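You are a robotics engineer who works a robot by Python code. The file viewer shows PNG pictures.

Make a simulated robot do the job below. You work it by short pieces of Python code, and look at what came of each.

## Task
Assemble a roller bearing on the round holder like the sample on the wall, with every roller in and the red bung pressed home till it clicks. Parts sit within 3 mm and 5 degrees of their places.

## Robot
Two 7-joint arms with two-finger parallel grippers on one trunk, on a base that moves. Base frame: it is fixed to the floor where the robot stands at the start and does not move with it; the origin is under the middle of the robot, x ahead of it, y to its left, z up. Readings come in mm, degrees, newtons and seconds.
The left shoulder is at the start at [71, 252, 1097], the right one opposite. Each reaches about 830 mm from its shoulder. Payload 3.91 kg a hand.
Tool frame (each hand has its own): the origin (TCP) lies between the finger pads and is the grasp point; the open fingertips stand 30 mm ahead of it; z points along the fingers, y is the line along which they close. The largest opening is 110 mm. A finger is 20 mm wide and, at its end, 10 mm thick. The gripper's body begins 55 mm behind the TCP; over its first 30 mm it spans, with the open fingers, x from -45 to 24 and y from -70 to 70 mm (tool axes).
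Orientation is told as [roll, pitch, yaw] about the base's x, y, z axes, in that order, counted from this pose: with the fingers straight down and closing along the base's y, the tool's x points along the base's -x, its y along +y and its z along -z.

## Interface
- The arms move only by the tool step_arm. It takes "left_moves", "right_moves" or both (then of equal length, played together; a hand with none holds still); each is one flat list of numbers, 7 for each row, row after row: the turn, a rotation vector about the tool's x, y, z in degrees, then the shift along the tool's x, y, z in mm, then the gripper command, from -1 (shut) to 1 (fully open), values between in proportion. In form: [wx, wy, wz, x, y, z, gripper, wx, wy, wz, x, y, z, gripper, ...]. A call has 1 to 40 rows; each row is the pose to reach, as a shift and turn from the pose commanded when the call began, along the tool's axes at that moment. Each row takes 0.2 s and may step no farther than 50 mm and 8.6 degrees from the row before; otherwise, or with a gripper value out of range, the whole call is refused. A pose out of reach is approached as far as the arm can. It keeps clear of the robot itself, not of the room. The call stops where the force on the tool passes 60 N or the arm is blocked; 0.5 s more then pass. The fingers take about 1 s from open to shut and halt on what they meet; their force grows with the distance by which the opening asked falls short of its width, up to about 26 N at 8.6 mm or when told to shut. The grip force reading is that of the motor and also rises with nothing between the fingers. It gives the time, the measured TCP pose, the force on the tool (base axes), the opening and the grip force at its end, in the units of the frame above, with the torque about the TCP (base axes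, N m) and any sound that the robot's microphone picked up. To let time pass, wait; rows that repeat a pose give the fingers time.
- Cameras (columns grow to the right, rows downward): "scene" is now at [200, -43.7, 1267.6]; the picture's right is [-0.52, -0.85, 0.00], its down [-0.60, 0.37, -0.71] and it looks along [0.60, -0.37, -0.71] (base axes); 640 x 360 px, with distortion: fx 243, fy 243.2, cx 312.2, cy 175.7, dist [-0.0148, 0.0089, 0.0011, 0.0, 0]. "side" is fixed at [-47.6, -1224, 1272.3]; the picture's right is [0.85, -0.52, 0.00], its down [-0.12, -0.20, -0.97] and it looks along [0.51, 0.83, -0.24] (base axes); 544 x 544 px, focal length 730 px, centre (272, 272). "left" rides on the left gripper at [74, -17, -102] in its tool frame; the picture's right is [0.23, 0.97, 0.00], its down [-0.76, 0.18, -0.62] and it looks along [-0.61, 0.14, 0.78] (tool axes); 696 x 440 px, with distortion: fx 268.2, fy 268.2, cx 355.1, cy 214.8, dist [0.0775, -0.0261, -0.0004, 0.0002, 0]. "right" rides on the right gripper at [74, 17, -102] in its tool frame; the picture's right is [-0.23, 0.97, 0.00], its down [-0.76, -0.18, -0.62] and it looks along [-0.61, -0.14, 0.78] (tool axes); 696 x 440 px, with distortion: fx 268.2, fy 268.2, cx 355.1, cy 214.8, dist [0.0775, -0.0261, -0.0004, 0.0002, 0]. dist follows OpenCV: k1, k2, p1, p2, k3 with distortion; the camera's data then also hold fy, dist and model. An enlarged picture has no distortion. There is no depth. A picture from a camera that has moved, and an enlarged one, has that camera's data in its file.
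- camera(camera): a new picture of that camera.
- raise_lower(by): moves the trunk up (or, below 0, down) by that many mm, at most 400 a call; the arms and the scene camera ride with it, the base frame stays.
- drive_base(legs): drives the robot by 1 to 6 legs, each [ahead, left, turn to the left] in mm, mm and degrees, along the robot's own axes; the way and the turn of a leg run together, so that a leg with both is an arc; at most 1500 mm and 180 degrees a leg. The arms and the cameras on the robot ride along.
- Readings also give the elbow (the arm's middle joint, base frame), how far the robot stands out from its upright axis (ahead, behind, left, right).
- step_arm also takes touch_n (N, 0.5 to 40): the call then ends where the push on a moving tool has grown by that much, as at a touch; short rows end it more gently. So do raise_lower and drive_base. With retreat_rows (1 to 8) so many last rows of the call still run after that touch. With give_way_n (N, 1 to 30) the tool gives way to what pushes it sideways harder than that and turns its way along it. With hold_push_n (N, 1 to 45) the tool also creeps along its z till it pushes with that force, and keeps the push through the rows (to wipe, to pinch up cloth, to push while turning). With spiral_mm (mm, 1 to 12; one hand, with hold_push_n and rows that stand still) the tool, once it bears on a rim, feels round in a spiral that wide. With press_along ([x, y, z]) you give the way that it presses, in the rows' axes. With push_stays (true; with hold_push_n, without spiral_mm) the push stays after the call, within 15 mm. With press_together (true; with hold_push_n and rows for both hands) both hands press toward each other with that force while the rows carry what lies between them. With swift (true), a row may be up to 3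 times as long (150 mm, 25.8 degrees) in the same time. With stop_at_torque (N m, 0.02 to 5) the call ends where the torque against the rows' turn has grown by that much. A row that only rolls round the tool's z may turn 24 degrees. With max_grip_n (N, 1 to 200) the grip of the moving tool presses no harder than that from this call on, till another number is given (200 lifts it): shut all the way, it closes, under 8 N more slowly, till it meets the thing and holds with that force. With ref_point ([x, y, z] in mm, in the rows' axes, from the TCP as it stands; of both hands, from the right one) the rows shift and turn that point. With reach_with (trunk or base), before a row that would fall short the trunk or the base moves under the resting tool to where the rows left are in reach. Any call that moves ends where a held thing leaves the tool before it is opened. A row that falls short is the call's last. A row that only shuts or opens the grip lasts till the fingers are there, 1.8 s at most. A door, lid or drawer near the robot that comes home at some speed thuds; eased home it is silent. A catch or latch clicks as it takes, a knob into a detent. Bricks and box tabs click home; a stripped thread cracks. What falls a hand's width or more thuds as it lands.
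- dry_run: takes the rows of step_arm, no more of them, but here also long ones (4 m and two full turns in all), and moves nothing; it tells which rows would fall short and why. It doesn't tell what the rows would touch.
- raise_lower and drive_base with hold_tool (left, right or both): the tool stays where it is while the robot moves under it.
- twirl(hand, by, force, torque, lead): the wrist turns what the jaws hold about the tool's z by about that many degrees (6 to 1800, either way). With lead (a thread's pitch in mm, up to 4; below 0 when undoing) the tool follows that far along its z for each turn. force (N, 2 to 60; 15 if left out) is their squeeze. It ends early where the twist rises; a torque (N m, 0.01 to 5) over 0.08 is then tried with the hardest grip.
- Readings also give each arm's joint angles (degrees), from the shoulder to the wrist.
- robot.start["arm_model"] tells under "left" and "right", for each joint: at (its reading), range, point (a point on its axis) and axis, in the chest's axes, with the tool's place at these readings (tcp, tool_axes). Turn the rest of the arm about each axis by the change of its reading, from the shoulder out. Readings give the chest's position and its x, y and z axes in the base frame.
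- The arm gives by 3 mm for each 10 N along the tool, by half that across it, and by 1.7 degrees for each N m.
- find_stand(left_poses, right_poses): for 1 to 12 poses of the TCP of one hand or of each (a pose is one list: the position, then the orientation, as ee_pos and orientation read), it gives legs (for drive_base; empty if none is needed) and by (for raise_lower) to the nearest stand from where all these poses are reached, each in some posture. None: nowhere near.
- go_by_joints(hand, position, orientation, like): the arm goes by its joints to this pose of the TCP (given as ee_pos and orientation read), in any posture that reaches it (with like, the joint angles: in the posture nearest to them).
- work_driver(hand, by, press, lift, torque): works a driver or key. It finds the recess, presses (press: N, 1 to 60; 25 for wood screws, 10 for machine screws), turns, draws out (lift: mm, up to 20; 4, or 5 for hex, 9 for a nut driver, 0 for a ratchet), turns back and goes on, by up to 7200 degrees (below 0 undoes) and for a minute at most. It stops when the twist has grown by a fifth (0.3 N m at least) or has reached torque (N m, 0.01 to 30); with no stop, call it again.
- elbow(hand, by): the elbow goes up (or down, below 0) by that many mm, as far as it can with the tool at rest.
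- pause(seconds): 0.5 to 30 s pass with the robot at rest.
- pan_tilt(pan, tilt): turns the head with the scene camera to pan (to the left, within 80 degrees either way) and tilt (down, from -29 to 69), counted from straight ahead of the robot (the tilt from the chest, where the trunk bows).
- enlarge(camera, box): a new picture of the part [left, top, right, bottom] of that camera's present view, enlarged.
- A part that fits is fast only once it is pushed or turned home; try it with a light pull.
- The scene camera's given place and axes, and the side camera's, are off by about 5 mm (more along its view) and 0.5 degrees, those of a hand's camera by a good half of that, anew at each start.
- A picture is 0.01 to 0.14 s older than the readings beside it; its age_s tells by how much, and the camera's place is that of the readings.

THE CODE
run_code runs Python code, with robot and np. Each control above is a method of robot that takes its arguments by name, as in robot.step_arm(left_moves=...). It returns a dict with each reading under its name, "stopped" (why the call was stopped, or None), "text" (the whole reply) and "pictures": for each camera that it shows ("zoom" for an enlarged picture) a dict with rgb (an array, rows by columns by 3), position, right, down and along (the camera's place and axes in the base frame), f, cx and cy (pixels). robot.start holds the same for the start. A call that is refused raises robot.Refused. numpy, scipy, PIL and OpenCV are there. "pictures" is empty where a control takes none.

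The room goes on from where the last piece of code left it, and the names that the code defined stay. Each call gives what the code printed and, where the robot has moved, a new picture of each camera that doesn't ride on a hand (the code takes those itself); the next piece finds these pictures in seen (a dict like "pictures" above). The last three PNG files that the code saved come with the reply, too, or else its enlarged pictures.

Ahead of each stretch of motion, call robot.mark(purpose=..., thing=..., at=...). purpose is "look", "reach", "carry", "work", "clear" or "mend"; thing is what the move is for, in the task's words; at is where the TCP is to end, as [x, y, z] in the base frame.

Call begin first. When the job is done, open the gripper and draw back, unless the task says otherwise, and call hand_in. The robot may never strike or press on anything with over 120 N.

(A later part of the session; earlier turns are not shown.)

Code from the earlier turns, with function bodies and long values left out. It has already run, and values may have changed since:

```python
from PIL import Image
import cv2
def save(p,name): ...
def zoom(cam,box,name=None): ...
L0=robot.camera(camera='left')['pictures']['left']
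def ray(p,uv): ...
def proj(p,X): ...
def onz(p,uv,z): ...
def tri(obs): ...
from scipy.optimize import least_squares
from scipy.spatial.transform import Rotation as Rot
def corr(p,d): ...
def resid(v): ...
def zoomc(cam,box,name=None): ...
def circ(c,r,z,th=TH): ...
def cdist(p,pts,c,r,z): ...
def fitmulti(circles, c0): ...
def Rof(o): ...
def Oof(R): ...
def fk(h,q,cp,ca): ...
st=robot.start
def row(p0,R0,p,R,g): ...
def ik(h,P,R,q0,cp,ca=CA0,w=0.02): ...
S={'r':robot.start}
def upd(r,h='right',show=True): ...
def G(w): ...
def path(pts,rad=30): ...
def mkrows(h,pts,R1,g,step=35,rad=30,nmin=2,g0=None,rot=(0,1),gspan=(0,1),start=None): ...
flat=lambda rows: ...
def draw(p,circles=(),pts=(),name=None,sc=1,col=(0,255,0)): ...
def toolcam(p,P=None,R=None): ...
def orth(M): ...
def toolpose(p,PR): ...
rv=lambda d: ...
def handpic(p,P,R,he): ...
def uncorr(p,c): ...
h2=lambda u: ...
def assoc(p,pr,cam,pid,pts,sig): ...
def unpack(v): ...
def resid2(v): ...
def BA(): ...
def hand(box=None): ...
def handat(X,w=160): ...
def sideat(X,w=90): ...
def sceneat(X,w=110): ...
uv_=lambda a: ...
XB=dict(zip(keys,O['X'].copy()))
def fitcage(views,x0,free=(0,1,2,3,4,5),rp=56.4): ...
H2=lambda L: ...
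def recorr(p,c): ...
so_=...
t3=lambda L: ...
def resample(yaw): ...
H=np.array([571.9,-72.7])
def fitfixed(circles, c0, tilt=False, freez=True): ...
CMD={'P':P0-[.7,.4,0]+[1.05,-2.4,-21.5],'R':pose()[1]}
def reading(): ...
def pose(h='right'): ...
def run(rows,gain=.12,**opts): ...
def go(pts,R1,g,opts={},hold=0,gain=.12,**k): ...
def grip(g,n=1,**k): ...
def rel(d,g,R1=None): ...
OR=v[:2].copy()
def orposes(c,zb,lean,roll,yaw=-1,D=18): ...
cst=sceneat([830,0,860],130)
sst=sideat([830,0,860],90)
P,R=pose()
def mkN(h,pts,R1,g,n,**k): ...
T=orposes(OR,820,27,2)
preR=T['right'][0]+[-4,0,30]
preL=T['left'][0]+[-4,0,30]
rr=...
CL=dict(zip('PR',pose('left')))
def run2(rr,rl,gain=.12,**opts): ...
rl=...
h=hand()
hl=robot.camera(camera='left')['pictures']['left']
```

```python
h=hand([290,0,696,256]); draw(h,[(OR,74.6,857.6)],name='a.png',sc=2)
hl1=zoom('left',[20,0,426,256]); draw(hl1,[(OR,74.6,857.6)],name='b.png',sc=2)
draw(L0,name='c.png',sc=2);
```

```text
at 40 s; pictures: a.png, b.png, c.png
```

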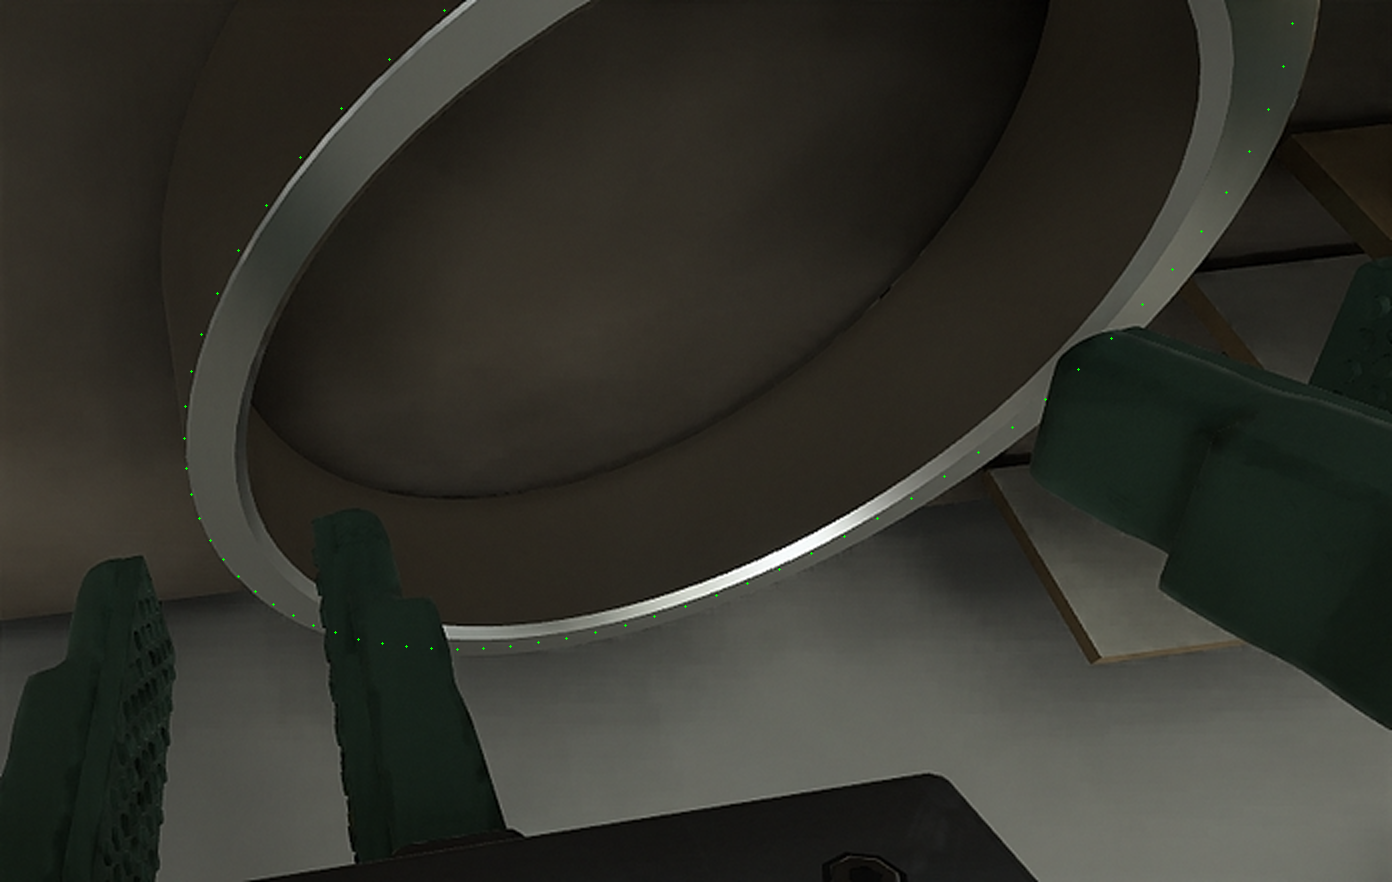

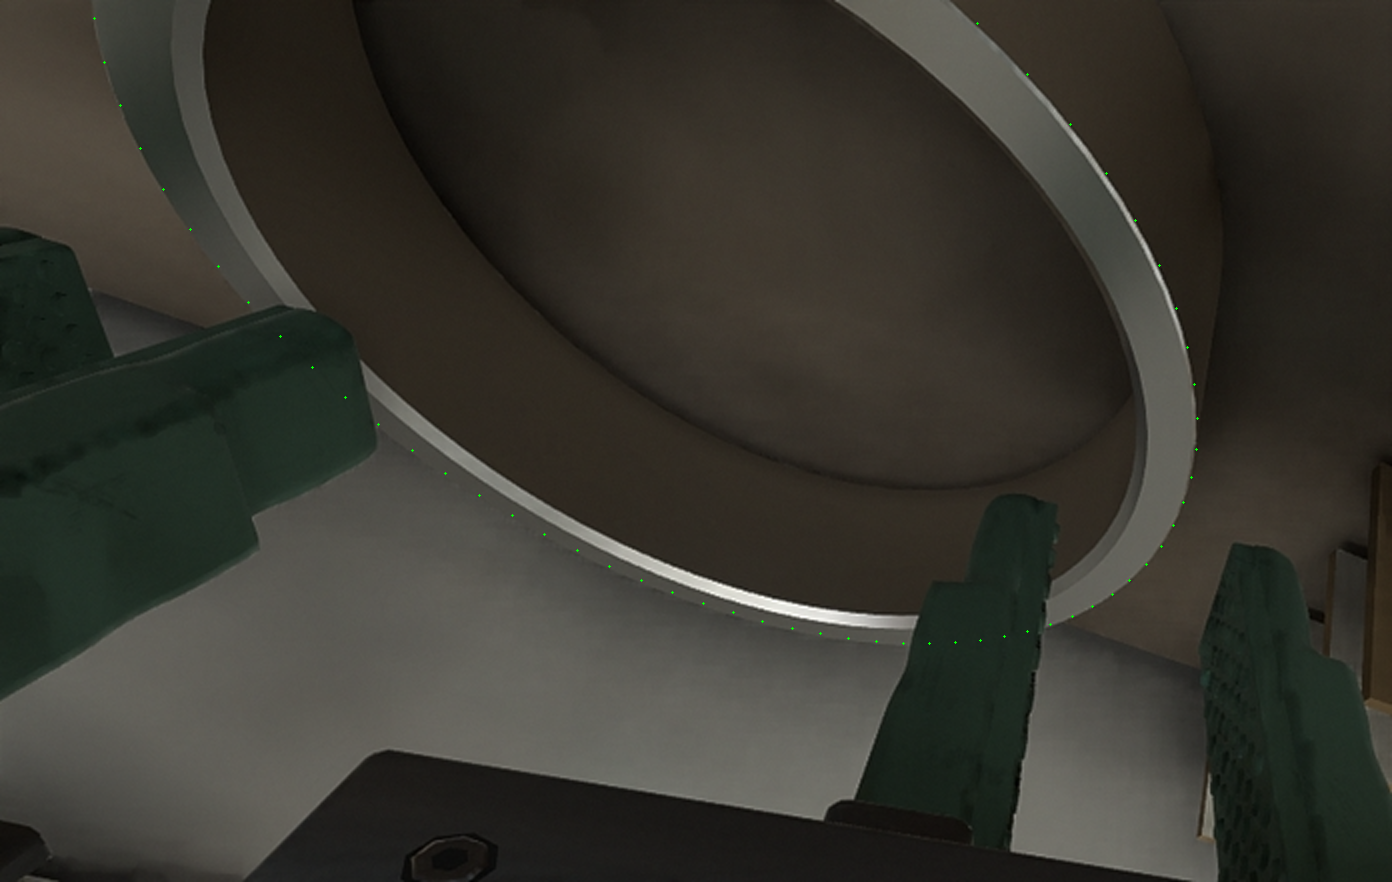

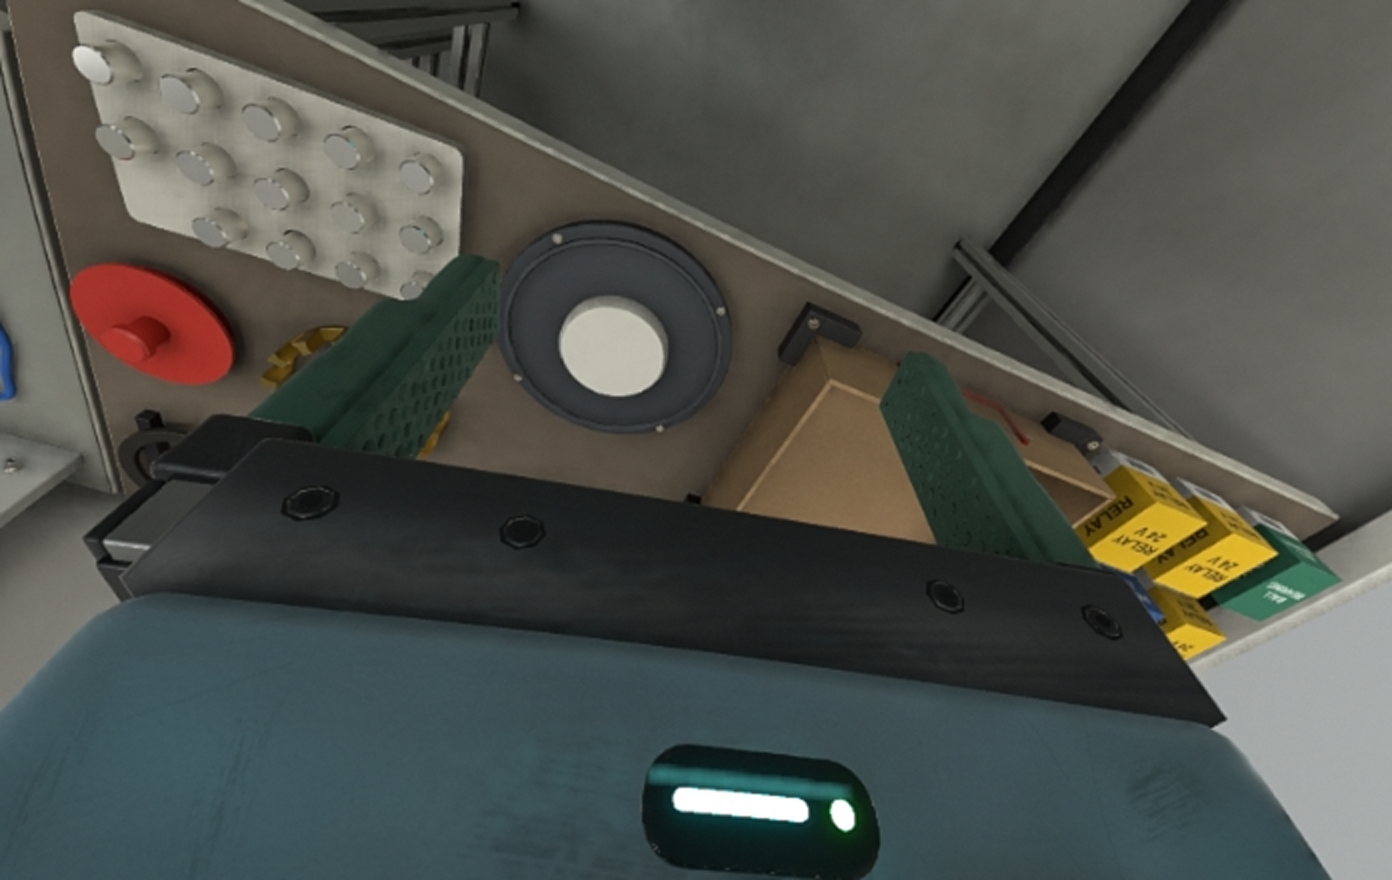

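```python
t=toolcam(hand()); d=ray(t,H2([(342,619),(488,596),(881,538),(1076,513)])); scr=t['position']+d*((24-t['position'][0])/d[:,0])[:,None]; print(scr)
tl=toolcam(L0,np.array(st['left_ee_pos']),Rof(st['left_orientation'])); RCL=orth(np.array([tl['right'],tl['down'],tl['along']]).T); PCL=np.array([74,-17,-102.])
def lpic(p,P,R,he):
    q=dict(p); Rc=R@rv(he[3:])@RCL; q['position']=P+R@(PCL+he[:3]); q['right'],q['down'],q['along']=Rc.T; return q
def f(he):
    a=lpic(L0,np.zeros(3),np.eye(3),he); b=lpic(hl1,np.zeros(3),np.eye(3),he)
    return np.r_[(proj(a,scr)-H2([(310,502),(522,532),(945,597),(1103,622)])).ravel(),2*(proj(a,[[9.7,-55,30],[-9.7,-55,30],[9.7,55,30],[-9.7,55,30]])-H2([(498,263),(497,335),(906,354),(880,404)])).ravel(),2*(proj(b,[[9.7,-12.75,30],[9.7,12.75,30]])-H2([(1057,505),(1232,545)])).ravel(),he[:3]/2.2,he[3:]/.25]
s=least_squares(f,np.zeros(6)); HEL=s.x; print(HEL,s.fun.std())
hL=lpic(hl1,CL['P'],CL['R'],HEL)
outR=H2([(187,450),(480,656),(1320,10),(1270,160),(1198,266),(900,515),(700,610),(310,153),(430,38),(225,285)]); chR=H2([(1200,70),(1140,245),(1000,404),(800,540),(500,626),(246,450)])
outL=H2([(1196,430),(880,643),(96,20),(150,163),(230,277),(560,540),(1040,88),(1140,235),(1130,580)]); chL=H2([(203,60),(260,235),(450,440),(700,576),(900,614),(1137,440)])
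fitmulti([('out',74.6,857.4,[(h,outR),(so_,[(49,210),(477,217),(260,272),(150,260),(380,262),(260,153),(100,246)])]),('ch',65.8,855.5,[(h,chR),(so_,[(76,212),(450,220),(260,165),(150,176),(380,180)])])],OR)
xR=fitfixed([(74.6,37.4,[(h,outR)]),(65.8,35.7,[(h,chR)])],np.r_[OR,820])
xL=fitfixed([(74.6,37.4,[(hL,outL)]),(65.8,35.7,[(hL,chL)])],np.r_[OR,820])
```

```text
[[ 24.   -45.06 -63.08]
 [ 24.   -24.76 -63.16]
 [ 24.    24.56 -63.22]
 [ 24.    44.84 -63.35]]
[-2.15  1.86  0.29  0.25  0.19  0.17] 1.923442230405162
centre [ 828.6 -104.5] rms 1.96
   out r 75.8 z 858.1
   ch r 66.4 z 855.5
fit [ 826.69 -105.77  822.57    0.      0.  ] rms 1.16
fit [ 831.2  -104.95  817.29    0.      0.  ] rms 0.84
at 40 s; pictures: none, as the robot has not moved
```

```python
TR=orposes(xR[:2],xR[2]-.3,27,2)['right']; TL=orposes(xL[:2],xL[2],27,2)['left']
def both(ptsR,RR,ptsL,RL,g,n,opts={},hold=0,gain=.12,**k):
    rr=mkN('right',ptsR,RR,g,n,**k); rl=mkN('left',ptsL,RL,g,n,start=(CL['P'],CL['R']),**k)
    assert len(rr)==len(rl)
    return run2(rr+[rr[-1]]*hold,rl+[rl[-1]]*hold,gain=gain,**opts)
both([TR[0]],TR[1],[TL[0]],TL[1],G(22),7,opts=dict(touch_n=6),gain=0)
h=hand([280,80,460,250]); draw(h,[(xR,74.6,xR[2]+37.4),(xR,65.8,xR[2]+35.7)],name='a.png',sc=1)
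hl2=lpic(zoom('left',[250,80,430,250]),CL['P'],CL['R'],HEL); draw(hl2,[(xL,74.6,xL[2]+37.4),(xL,65.8,xL[2]+35.7)],name='b.png',sc=1)
draw(sideat([828,-106,860],100),name='c.png',sc=2);
```

```text
t 41.6 pos [817.7, -176.8, 871.7] ori [2.0, -27.0, -2.0] F [-0.1, 0.8, 0.3] T [0.0, -0.02, -0.02] w 21.7 gf 0.0 q [ 116.   28.  -93.   76. -113.   66. -126.] STOP: None
   tcp-cmd [ 1.55 -0.82 -1.82] cam-cmd [ 0.67 -0.83  0.39] rot [-0.25 -0.09 -0.11] None
t 41.6 pos [823.0, -34.3, 869.1] ori [-2.4, -27.0, 0.3] F [0.7, -1.0, 0.5] T [0.04, 0.0, -0.01] w 21.8 gf 0.1 q [ 116.   -5.  -95.   47. -111.   66. -123.] STOP: None
   L tcp-cmd [-0.12  0.13  0.56] [-0.14 -0.02  0.21] None
at 42 s; pictures: scene, side, a.png, b.png, c.png
```

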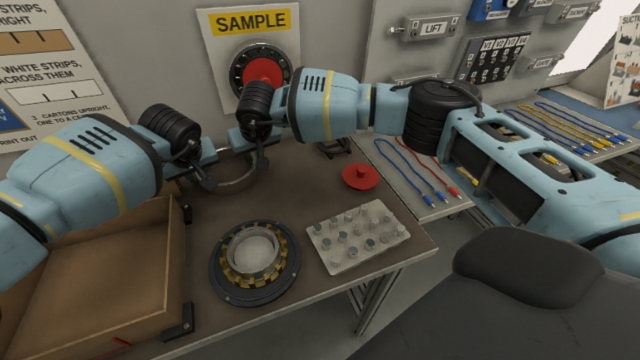

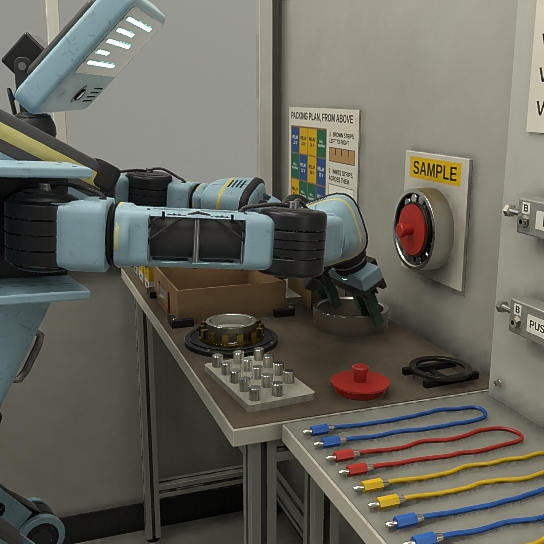

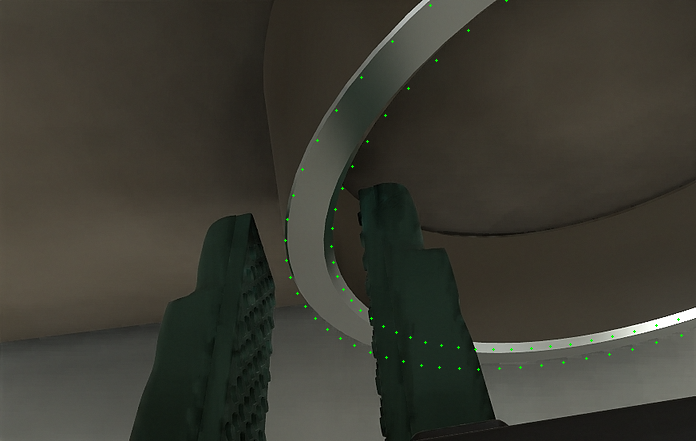

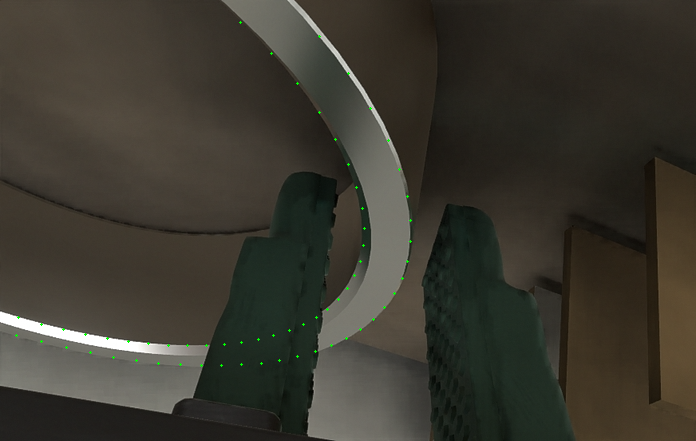

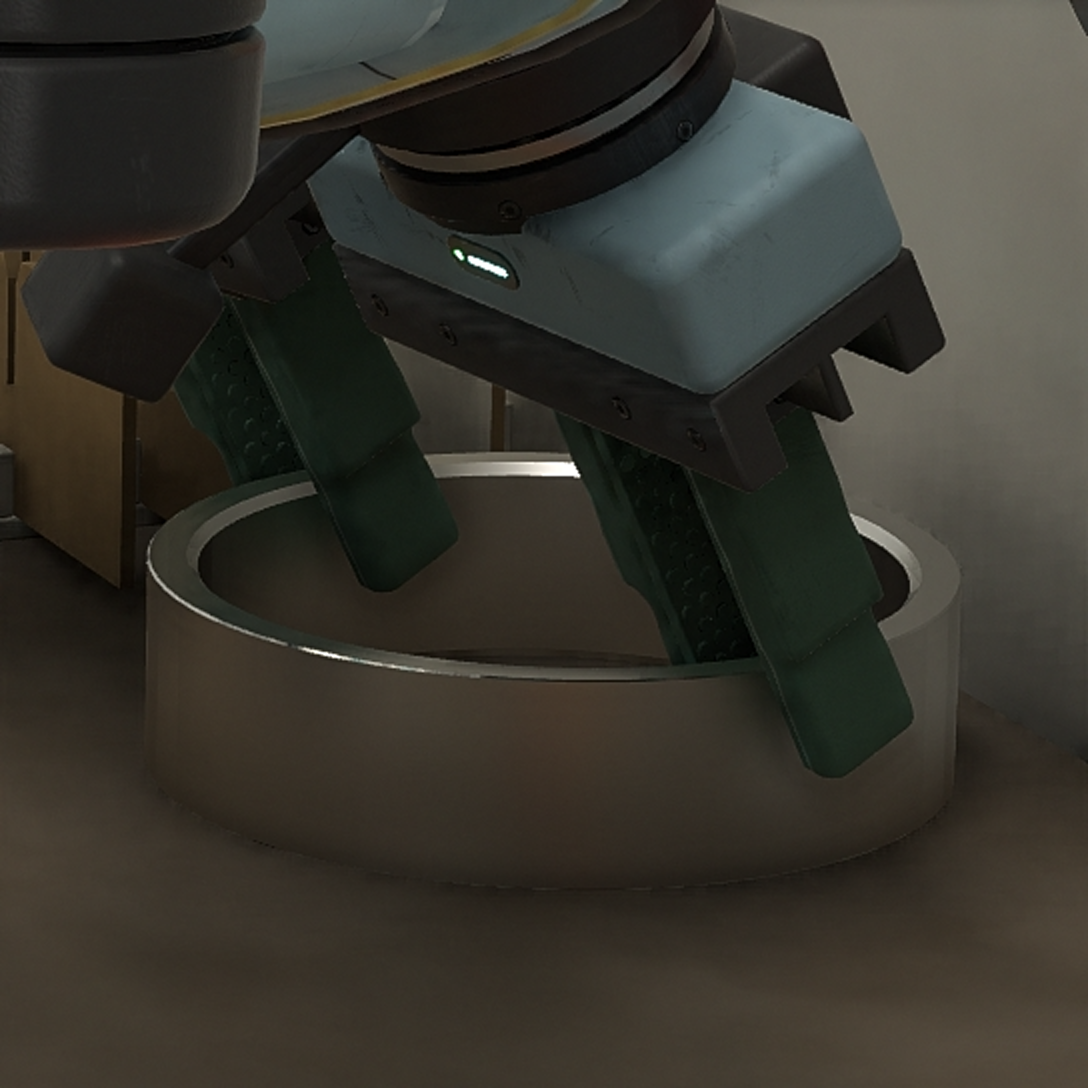

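```python
def relL(d,g,R1=None): return row(CL['P'],CL['R'],CL['P']+np.array(d,float),CL['R'] if R1 is None else R1,g)
run2([rel([0,0,-1],G(16)),rel([0,0,-1],-1),rel([0,0,-1],-1)],[relL([0,0,0],G(16)),relL([0,0,0],-1),relL([0,0,0],-1)],gain=0)
h0=hand([290,0,696,256]); hl0=zoom('left',[20,0,426,256])
robot.mark(purpose='carry',thing='outer ring',at=orposes(H,829,27,2)['right'][0].tolist())
d=np.array([-5,0,9.])
if 8<S['r']['right_gripper_width']<13 and 8<S['r']['left_gripper_width']<13:
    both([CMD['P']+d],None,[CL['P']+d],None,-1,4,hold=4,gain=0)
h1=hand([290,0,696,256]); hl1b=zoom('left',[20,0,426,256])
def ana(a,b,name,sc=1): Image.fromarray(cv2.resize(np.dstack([a['rgb'][...,1],b['rgb'][...,1],b['rgb'][...,1]]),None,fx=sc,fy=sc,interpolation=cv2.INTER_CUBIC)).save(name)
ana(h0,h1,'a.png',2); ana(hl0,hl1b,'b.png')
draw(sideat([828,-106,860],100),name='c.png',sc=1);
```

```text
t 42.5 pos [816.6, -175.4, 871.9] ori [1.8, -27.0, -1.9] F [0.7, 0.5, 1.0] T [-0.14, -0.02, 0.03] w 10.4 gf 26.6 q [ 116.   28.  -93.   75. -113.   66. -126.] STOP: None
   tcp-cmd [ 0.45  0.58 -0.62] cam-cmd [0.11 0.15 0.3 ] rot [-0.43 -0.12 -0.08] [0.16, 0.54, 1.45]
t 42.5 pos [822.7, -34.8, 869.1] ori [-1.9, -27.0, -0.8] F [0.3, -0.7, -0.3] T [0.21, -0.02, -0.38] w 10.7 gf 26.4 q [ 116.   -5.  -95.   47. -111.   66. -124.] STOP: None
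   L tcp-cmd [-0.42 -0.37  0.56] [ 0.31 -0.02 -0.66] [0.33, -0.1, 0.36]
t 44.2 pos [813.0, -175.7, 877.8] ori [1.6, -26.8, -1.5] F [1.8, 3.3, -5.7] T [-0.17, 0.05, 0.15] w 10.4 gf 25.5 q [ 116.   29.  -93.   77. -113.   67. -125.] STOP: None
   tcp-cmd [ 1.85  0.28 -3.72] cam-cmd [ 1.51  0.68 -2.89] rot [-0.57  0.15  0.17] [0.68, 2.48, -5.54]
t 44.2 pos [817.3, -34.5, 875.1] ori [-1.9, -26.8, -0.8] F [-1.1, -3.1, -6.5] T [0.28, 0.03, -0.3] w 10.7 gf 26.3 q [ 117.   -4.  -95.   50. -111.   67. -122.] STOP: None
   L tcp-cmd [-0.82 -0.07 -2.44] [ 0.31  0.18 -0.66] [-0.89, -3.07, -6.19]
at 44 s; pictures: scene, side, a.png, b.png, c.png
```

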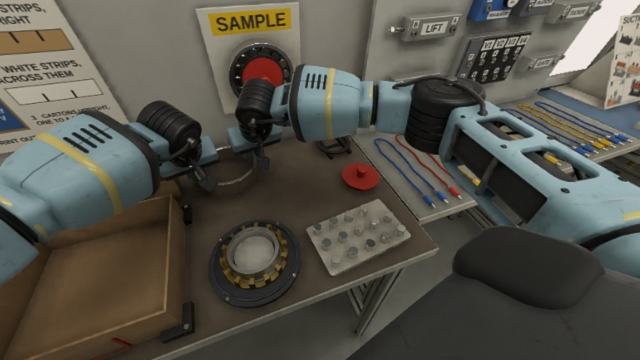

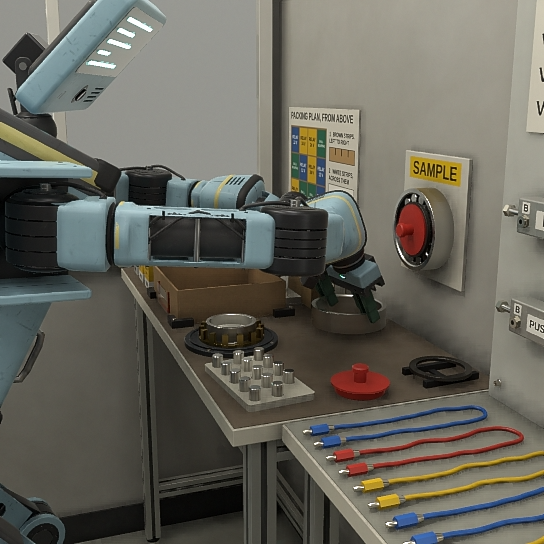

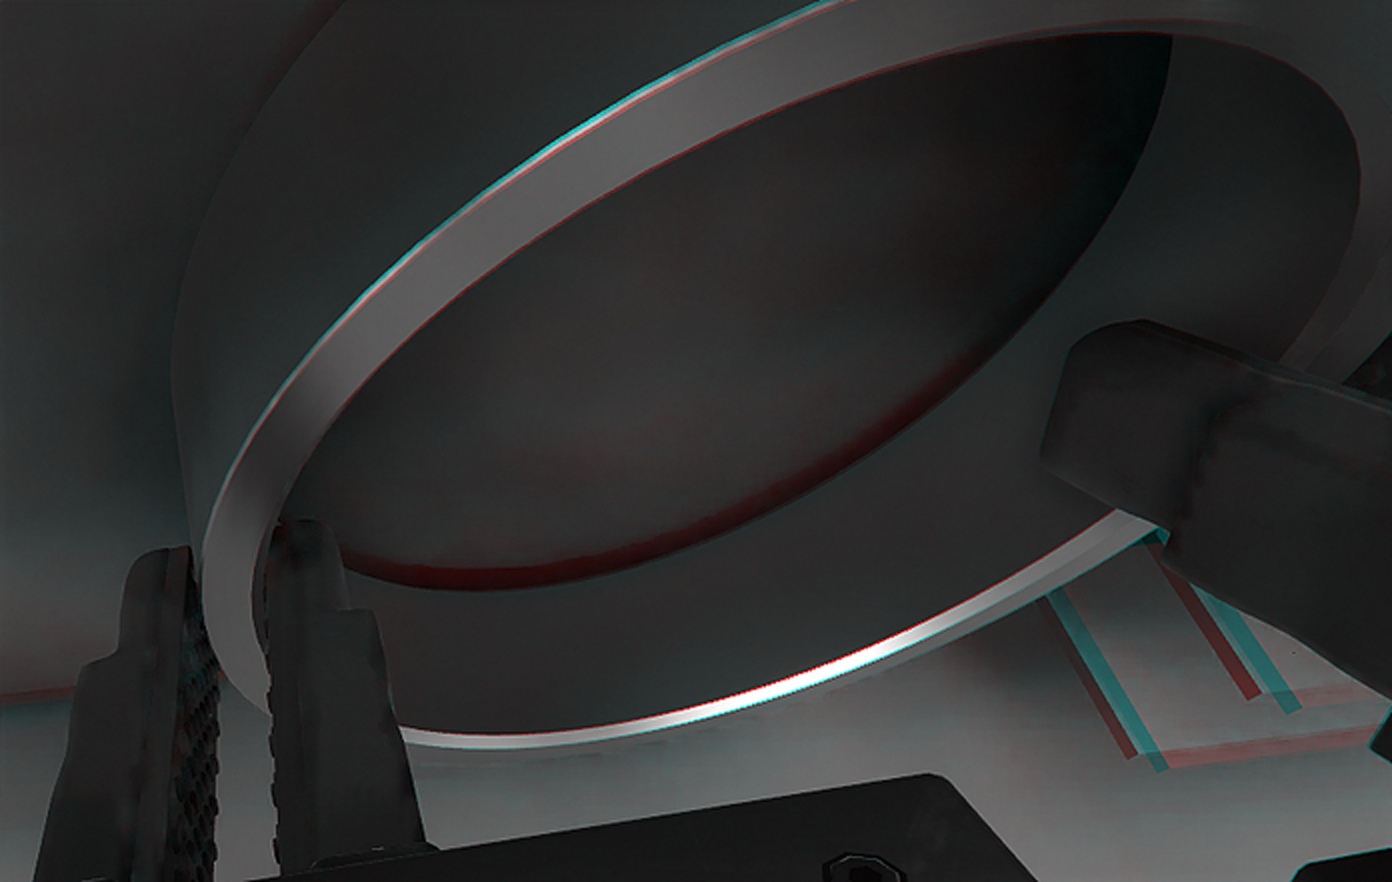

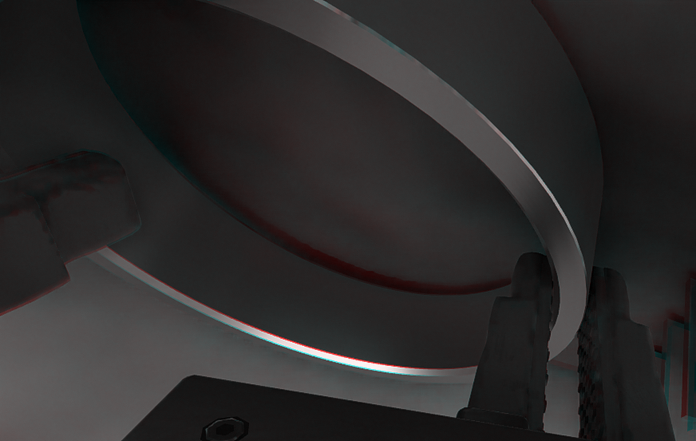

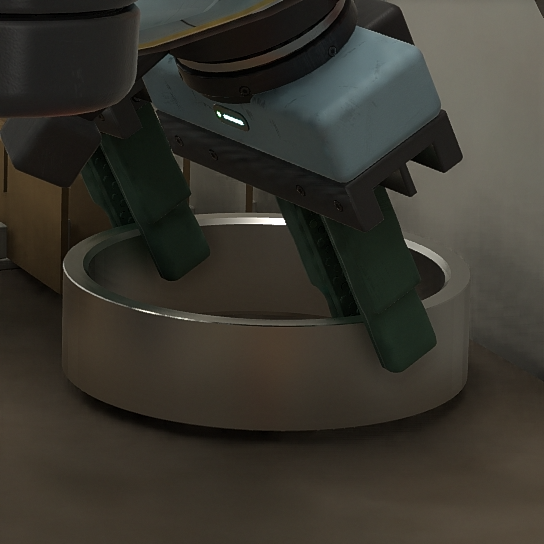

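```python
CMD['R']=rv([-.18,-.07,-.08])@CMD['R']; CL['R']=rv([-.14,.02,.1])@CL['R']
d1=np.array([-80,7,47.]); d2=np.array([-250.7,33,43.])
both([CMD['P']+d1,CMD['P']+d2],None,[CL['P']+d1,CL['P']+d2],None,-1,17,hold=1,gain=0,rad=35)
h=hand(); draw(h,[(H,76.3,833.2),(H,46.6,860.5)],[XB[k] for k in 'ABCD'],name='a.png',sc=2)
hl=lpic(robot.camera(camera='left')['pictures']['left'],CL['P'],CL['R'],HEL); draw(hl,[(H,76.3,833.2),(H,46.6,860.5)],[XB[k] for k in 'ABCD'],name='b.png',sc=2)
sv=sideat([H[0],H[1],865],100); draw(sv,name='c.png',sc=2);
```

```text
t 48.0 pos [561.5, -143.5, 923.1] ori [1.9, -26.9, -2.1] F [1.8, 3.3, -6.2] T [-0.22, -0.03, 0.03] w 10.4 gf 25.6 q [ 123.   42.  -93.  135. -116.   88.  -84.] STOP: None
   tcp-cmd [ 1.05 -0.52 -1.42] cam-cmd [ 0.9  -0.56 -0.51] rot [-0.11  0.14 -0.08] None
t 48.0 pos [566.6, -2.3, 922.2] ori [-2.0, -26.8, -0.9] F [-2.1, -2.8, -5.9] T [0.2, 0.08, -0.39] w 10.7 gf 26.2 q [ 125.   15.  -95.  119. -114.   89.  -76.] STOP: None
   L tcp-cmd [-0.82 -0.87  1.66] [ 0.36  0.16 -0.91] None
at 48 s; pictures: scene, side, a.png, b.png, c.png
```

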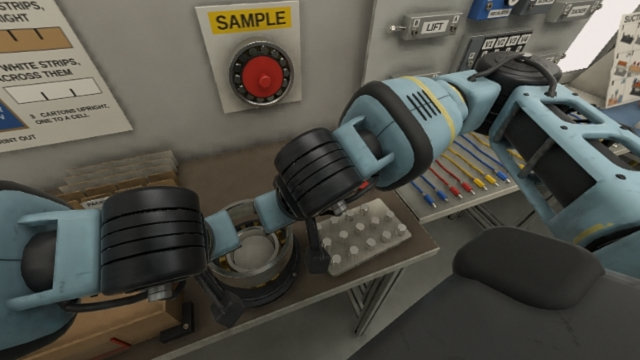

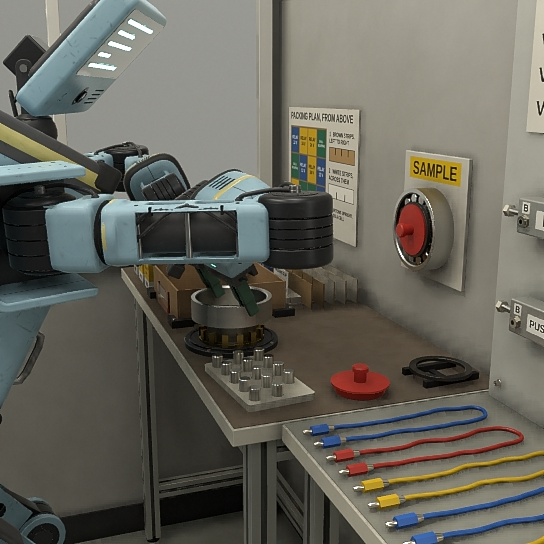

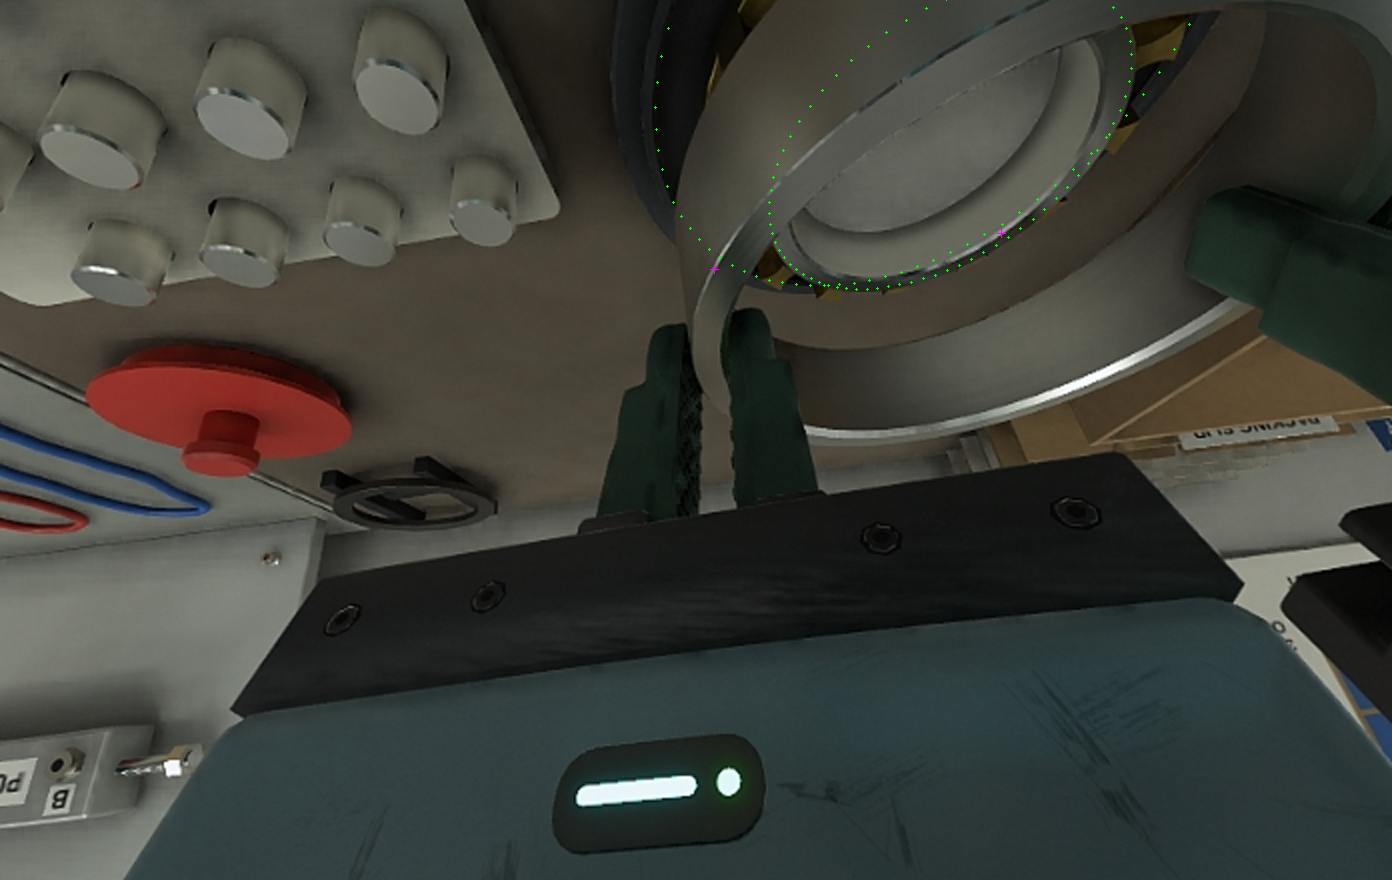

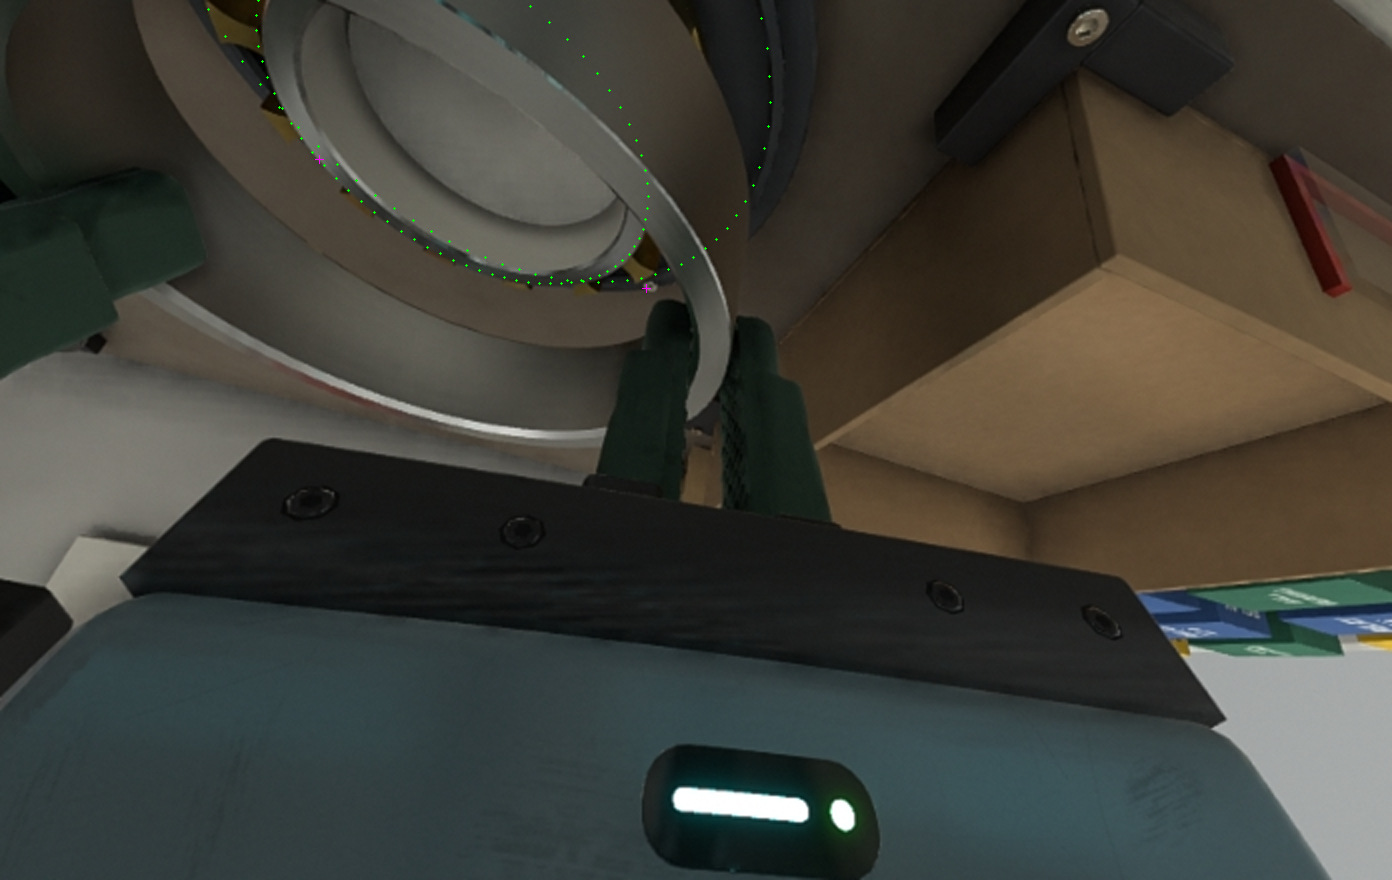

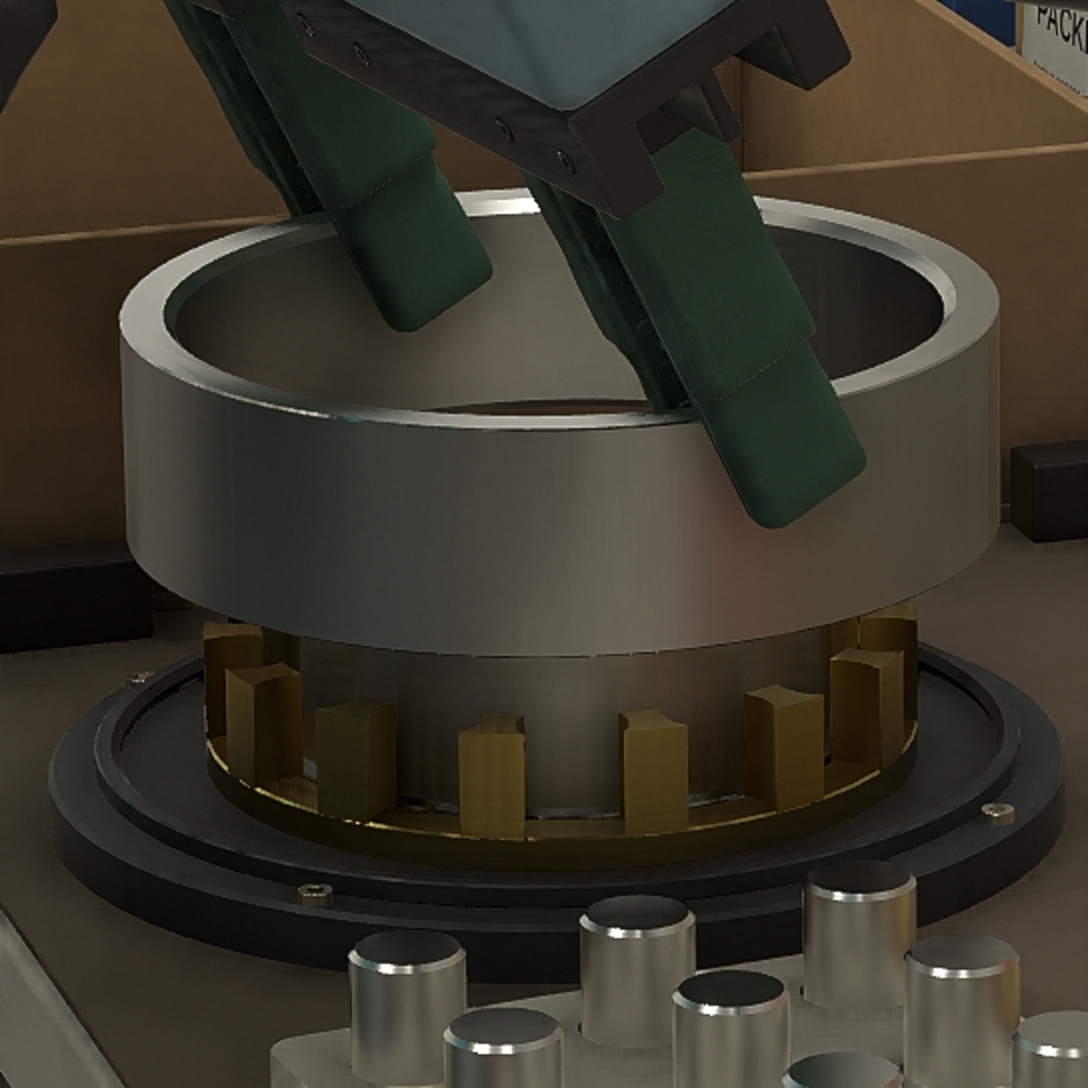

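```python
xo=fitfixed([(74.7,37.4,[(sv,H2([(120,322),(1000,305),(560,430),(250,403),(900,380),(490,189),(800,201)])),(h,H2([(692,350),(880,445),(800,160),(960,42),(1150,365)]))]),(74.7,0.6,[(sv,H2([(560,657),(250,625),(870,617),(127,545),(999,525)]))])],np.r_[H,871],tilt=True)
d=np.r_[(H-xo[:2])*0.7,836-xo[2]]; print(d)
if abs(d[:2]).max()<3:
    both([CMD['P']+d],None,[CL['P']+d],None,-1,9,gain=0,opts=dict(touch_n=4))
h=hand([290,0,696,256]); draw(h,[(H,76.3,833.2),(H,46.6,860.5)],[XB[k] for k in 'ABCD'],name='a.png',sc=2)
cs=sceneat([H[0],H[1],850],140); draw(cs,name='b.png',sc=2)
sv=sideat([H[0],H[1],865],100); draw(sv,name='c.png',sc=2);
```

```text
fit [573.61 -73.27 872.06   0.66  -0.8 ] rms 1.88
[ -1.2    0.4  -36.06]
t 50.4 pos [561.0, -142.0, 887.0] ori [1.9, -26.8, -2.1] F [1.6, 2.1, -6.3] T [-0.16, 0.03, 0.07] w 10.5 gf 26.1 q [ 119.   42.  -96.  135. -123.   87.  -83.] STOP: None
   tcp-cmd [ 1.74  0.58 -1.45] cam-cmd [ 2.58 -1.14 -0.3 ] rot [-0.06  0.16 -0.04] None
t 50.4 pos [565.9, -1.2, 883.9] ori [-1.8, -26.7, -1.0] F [-1.8, -1.4, -6.9] T [0.21, 0.09, -0.47] w 10.4 gf 26.2 q [ 121.   15.  -98.  119. -120.   87.  -75.] STOP: None
   L tcp-cmd [-0.33 -0.17 -0.58] [ 0.54  0.26 -0.92] None
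at 50 s; pictures: scene, side, a.png, b.png, c.png
```

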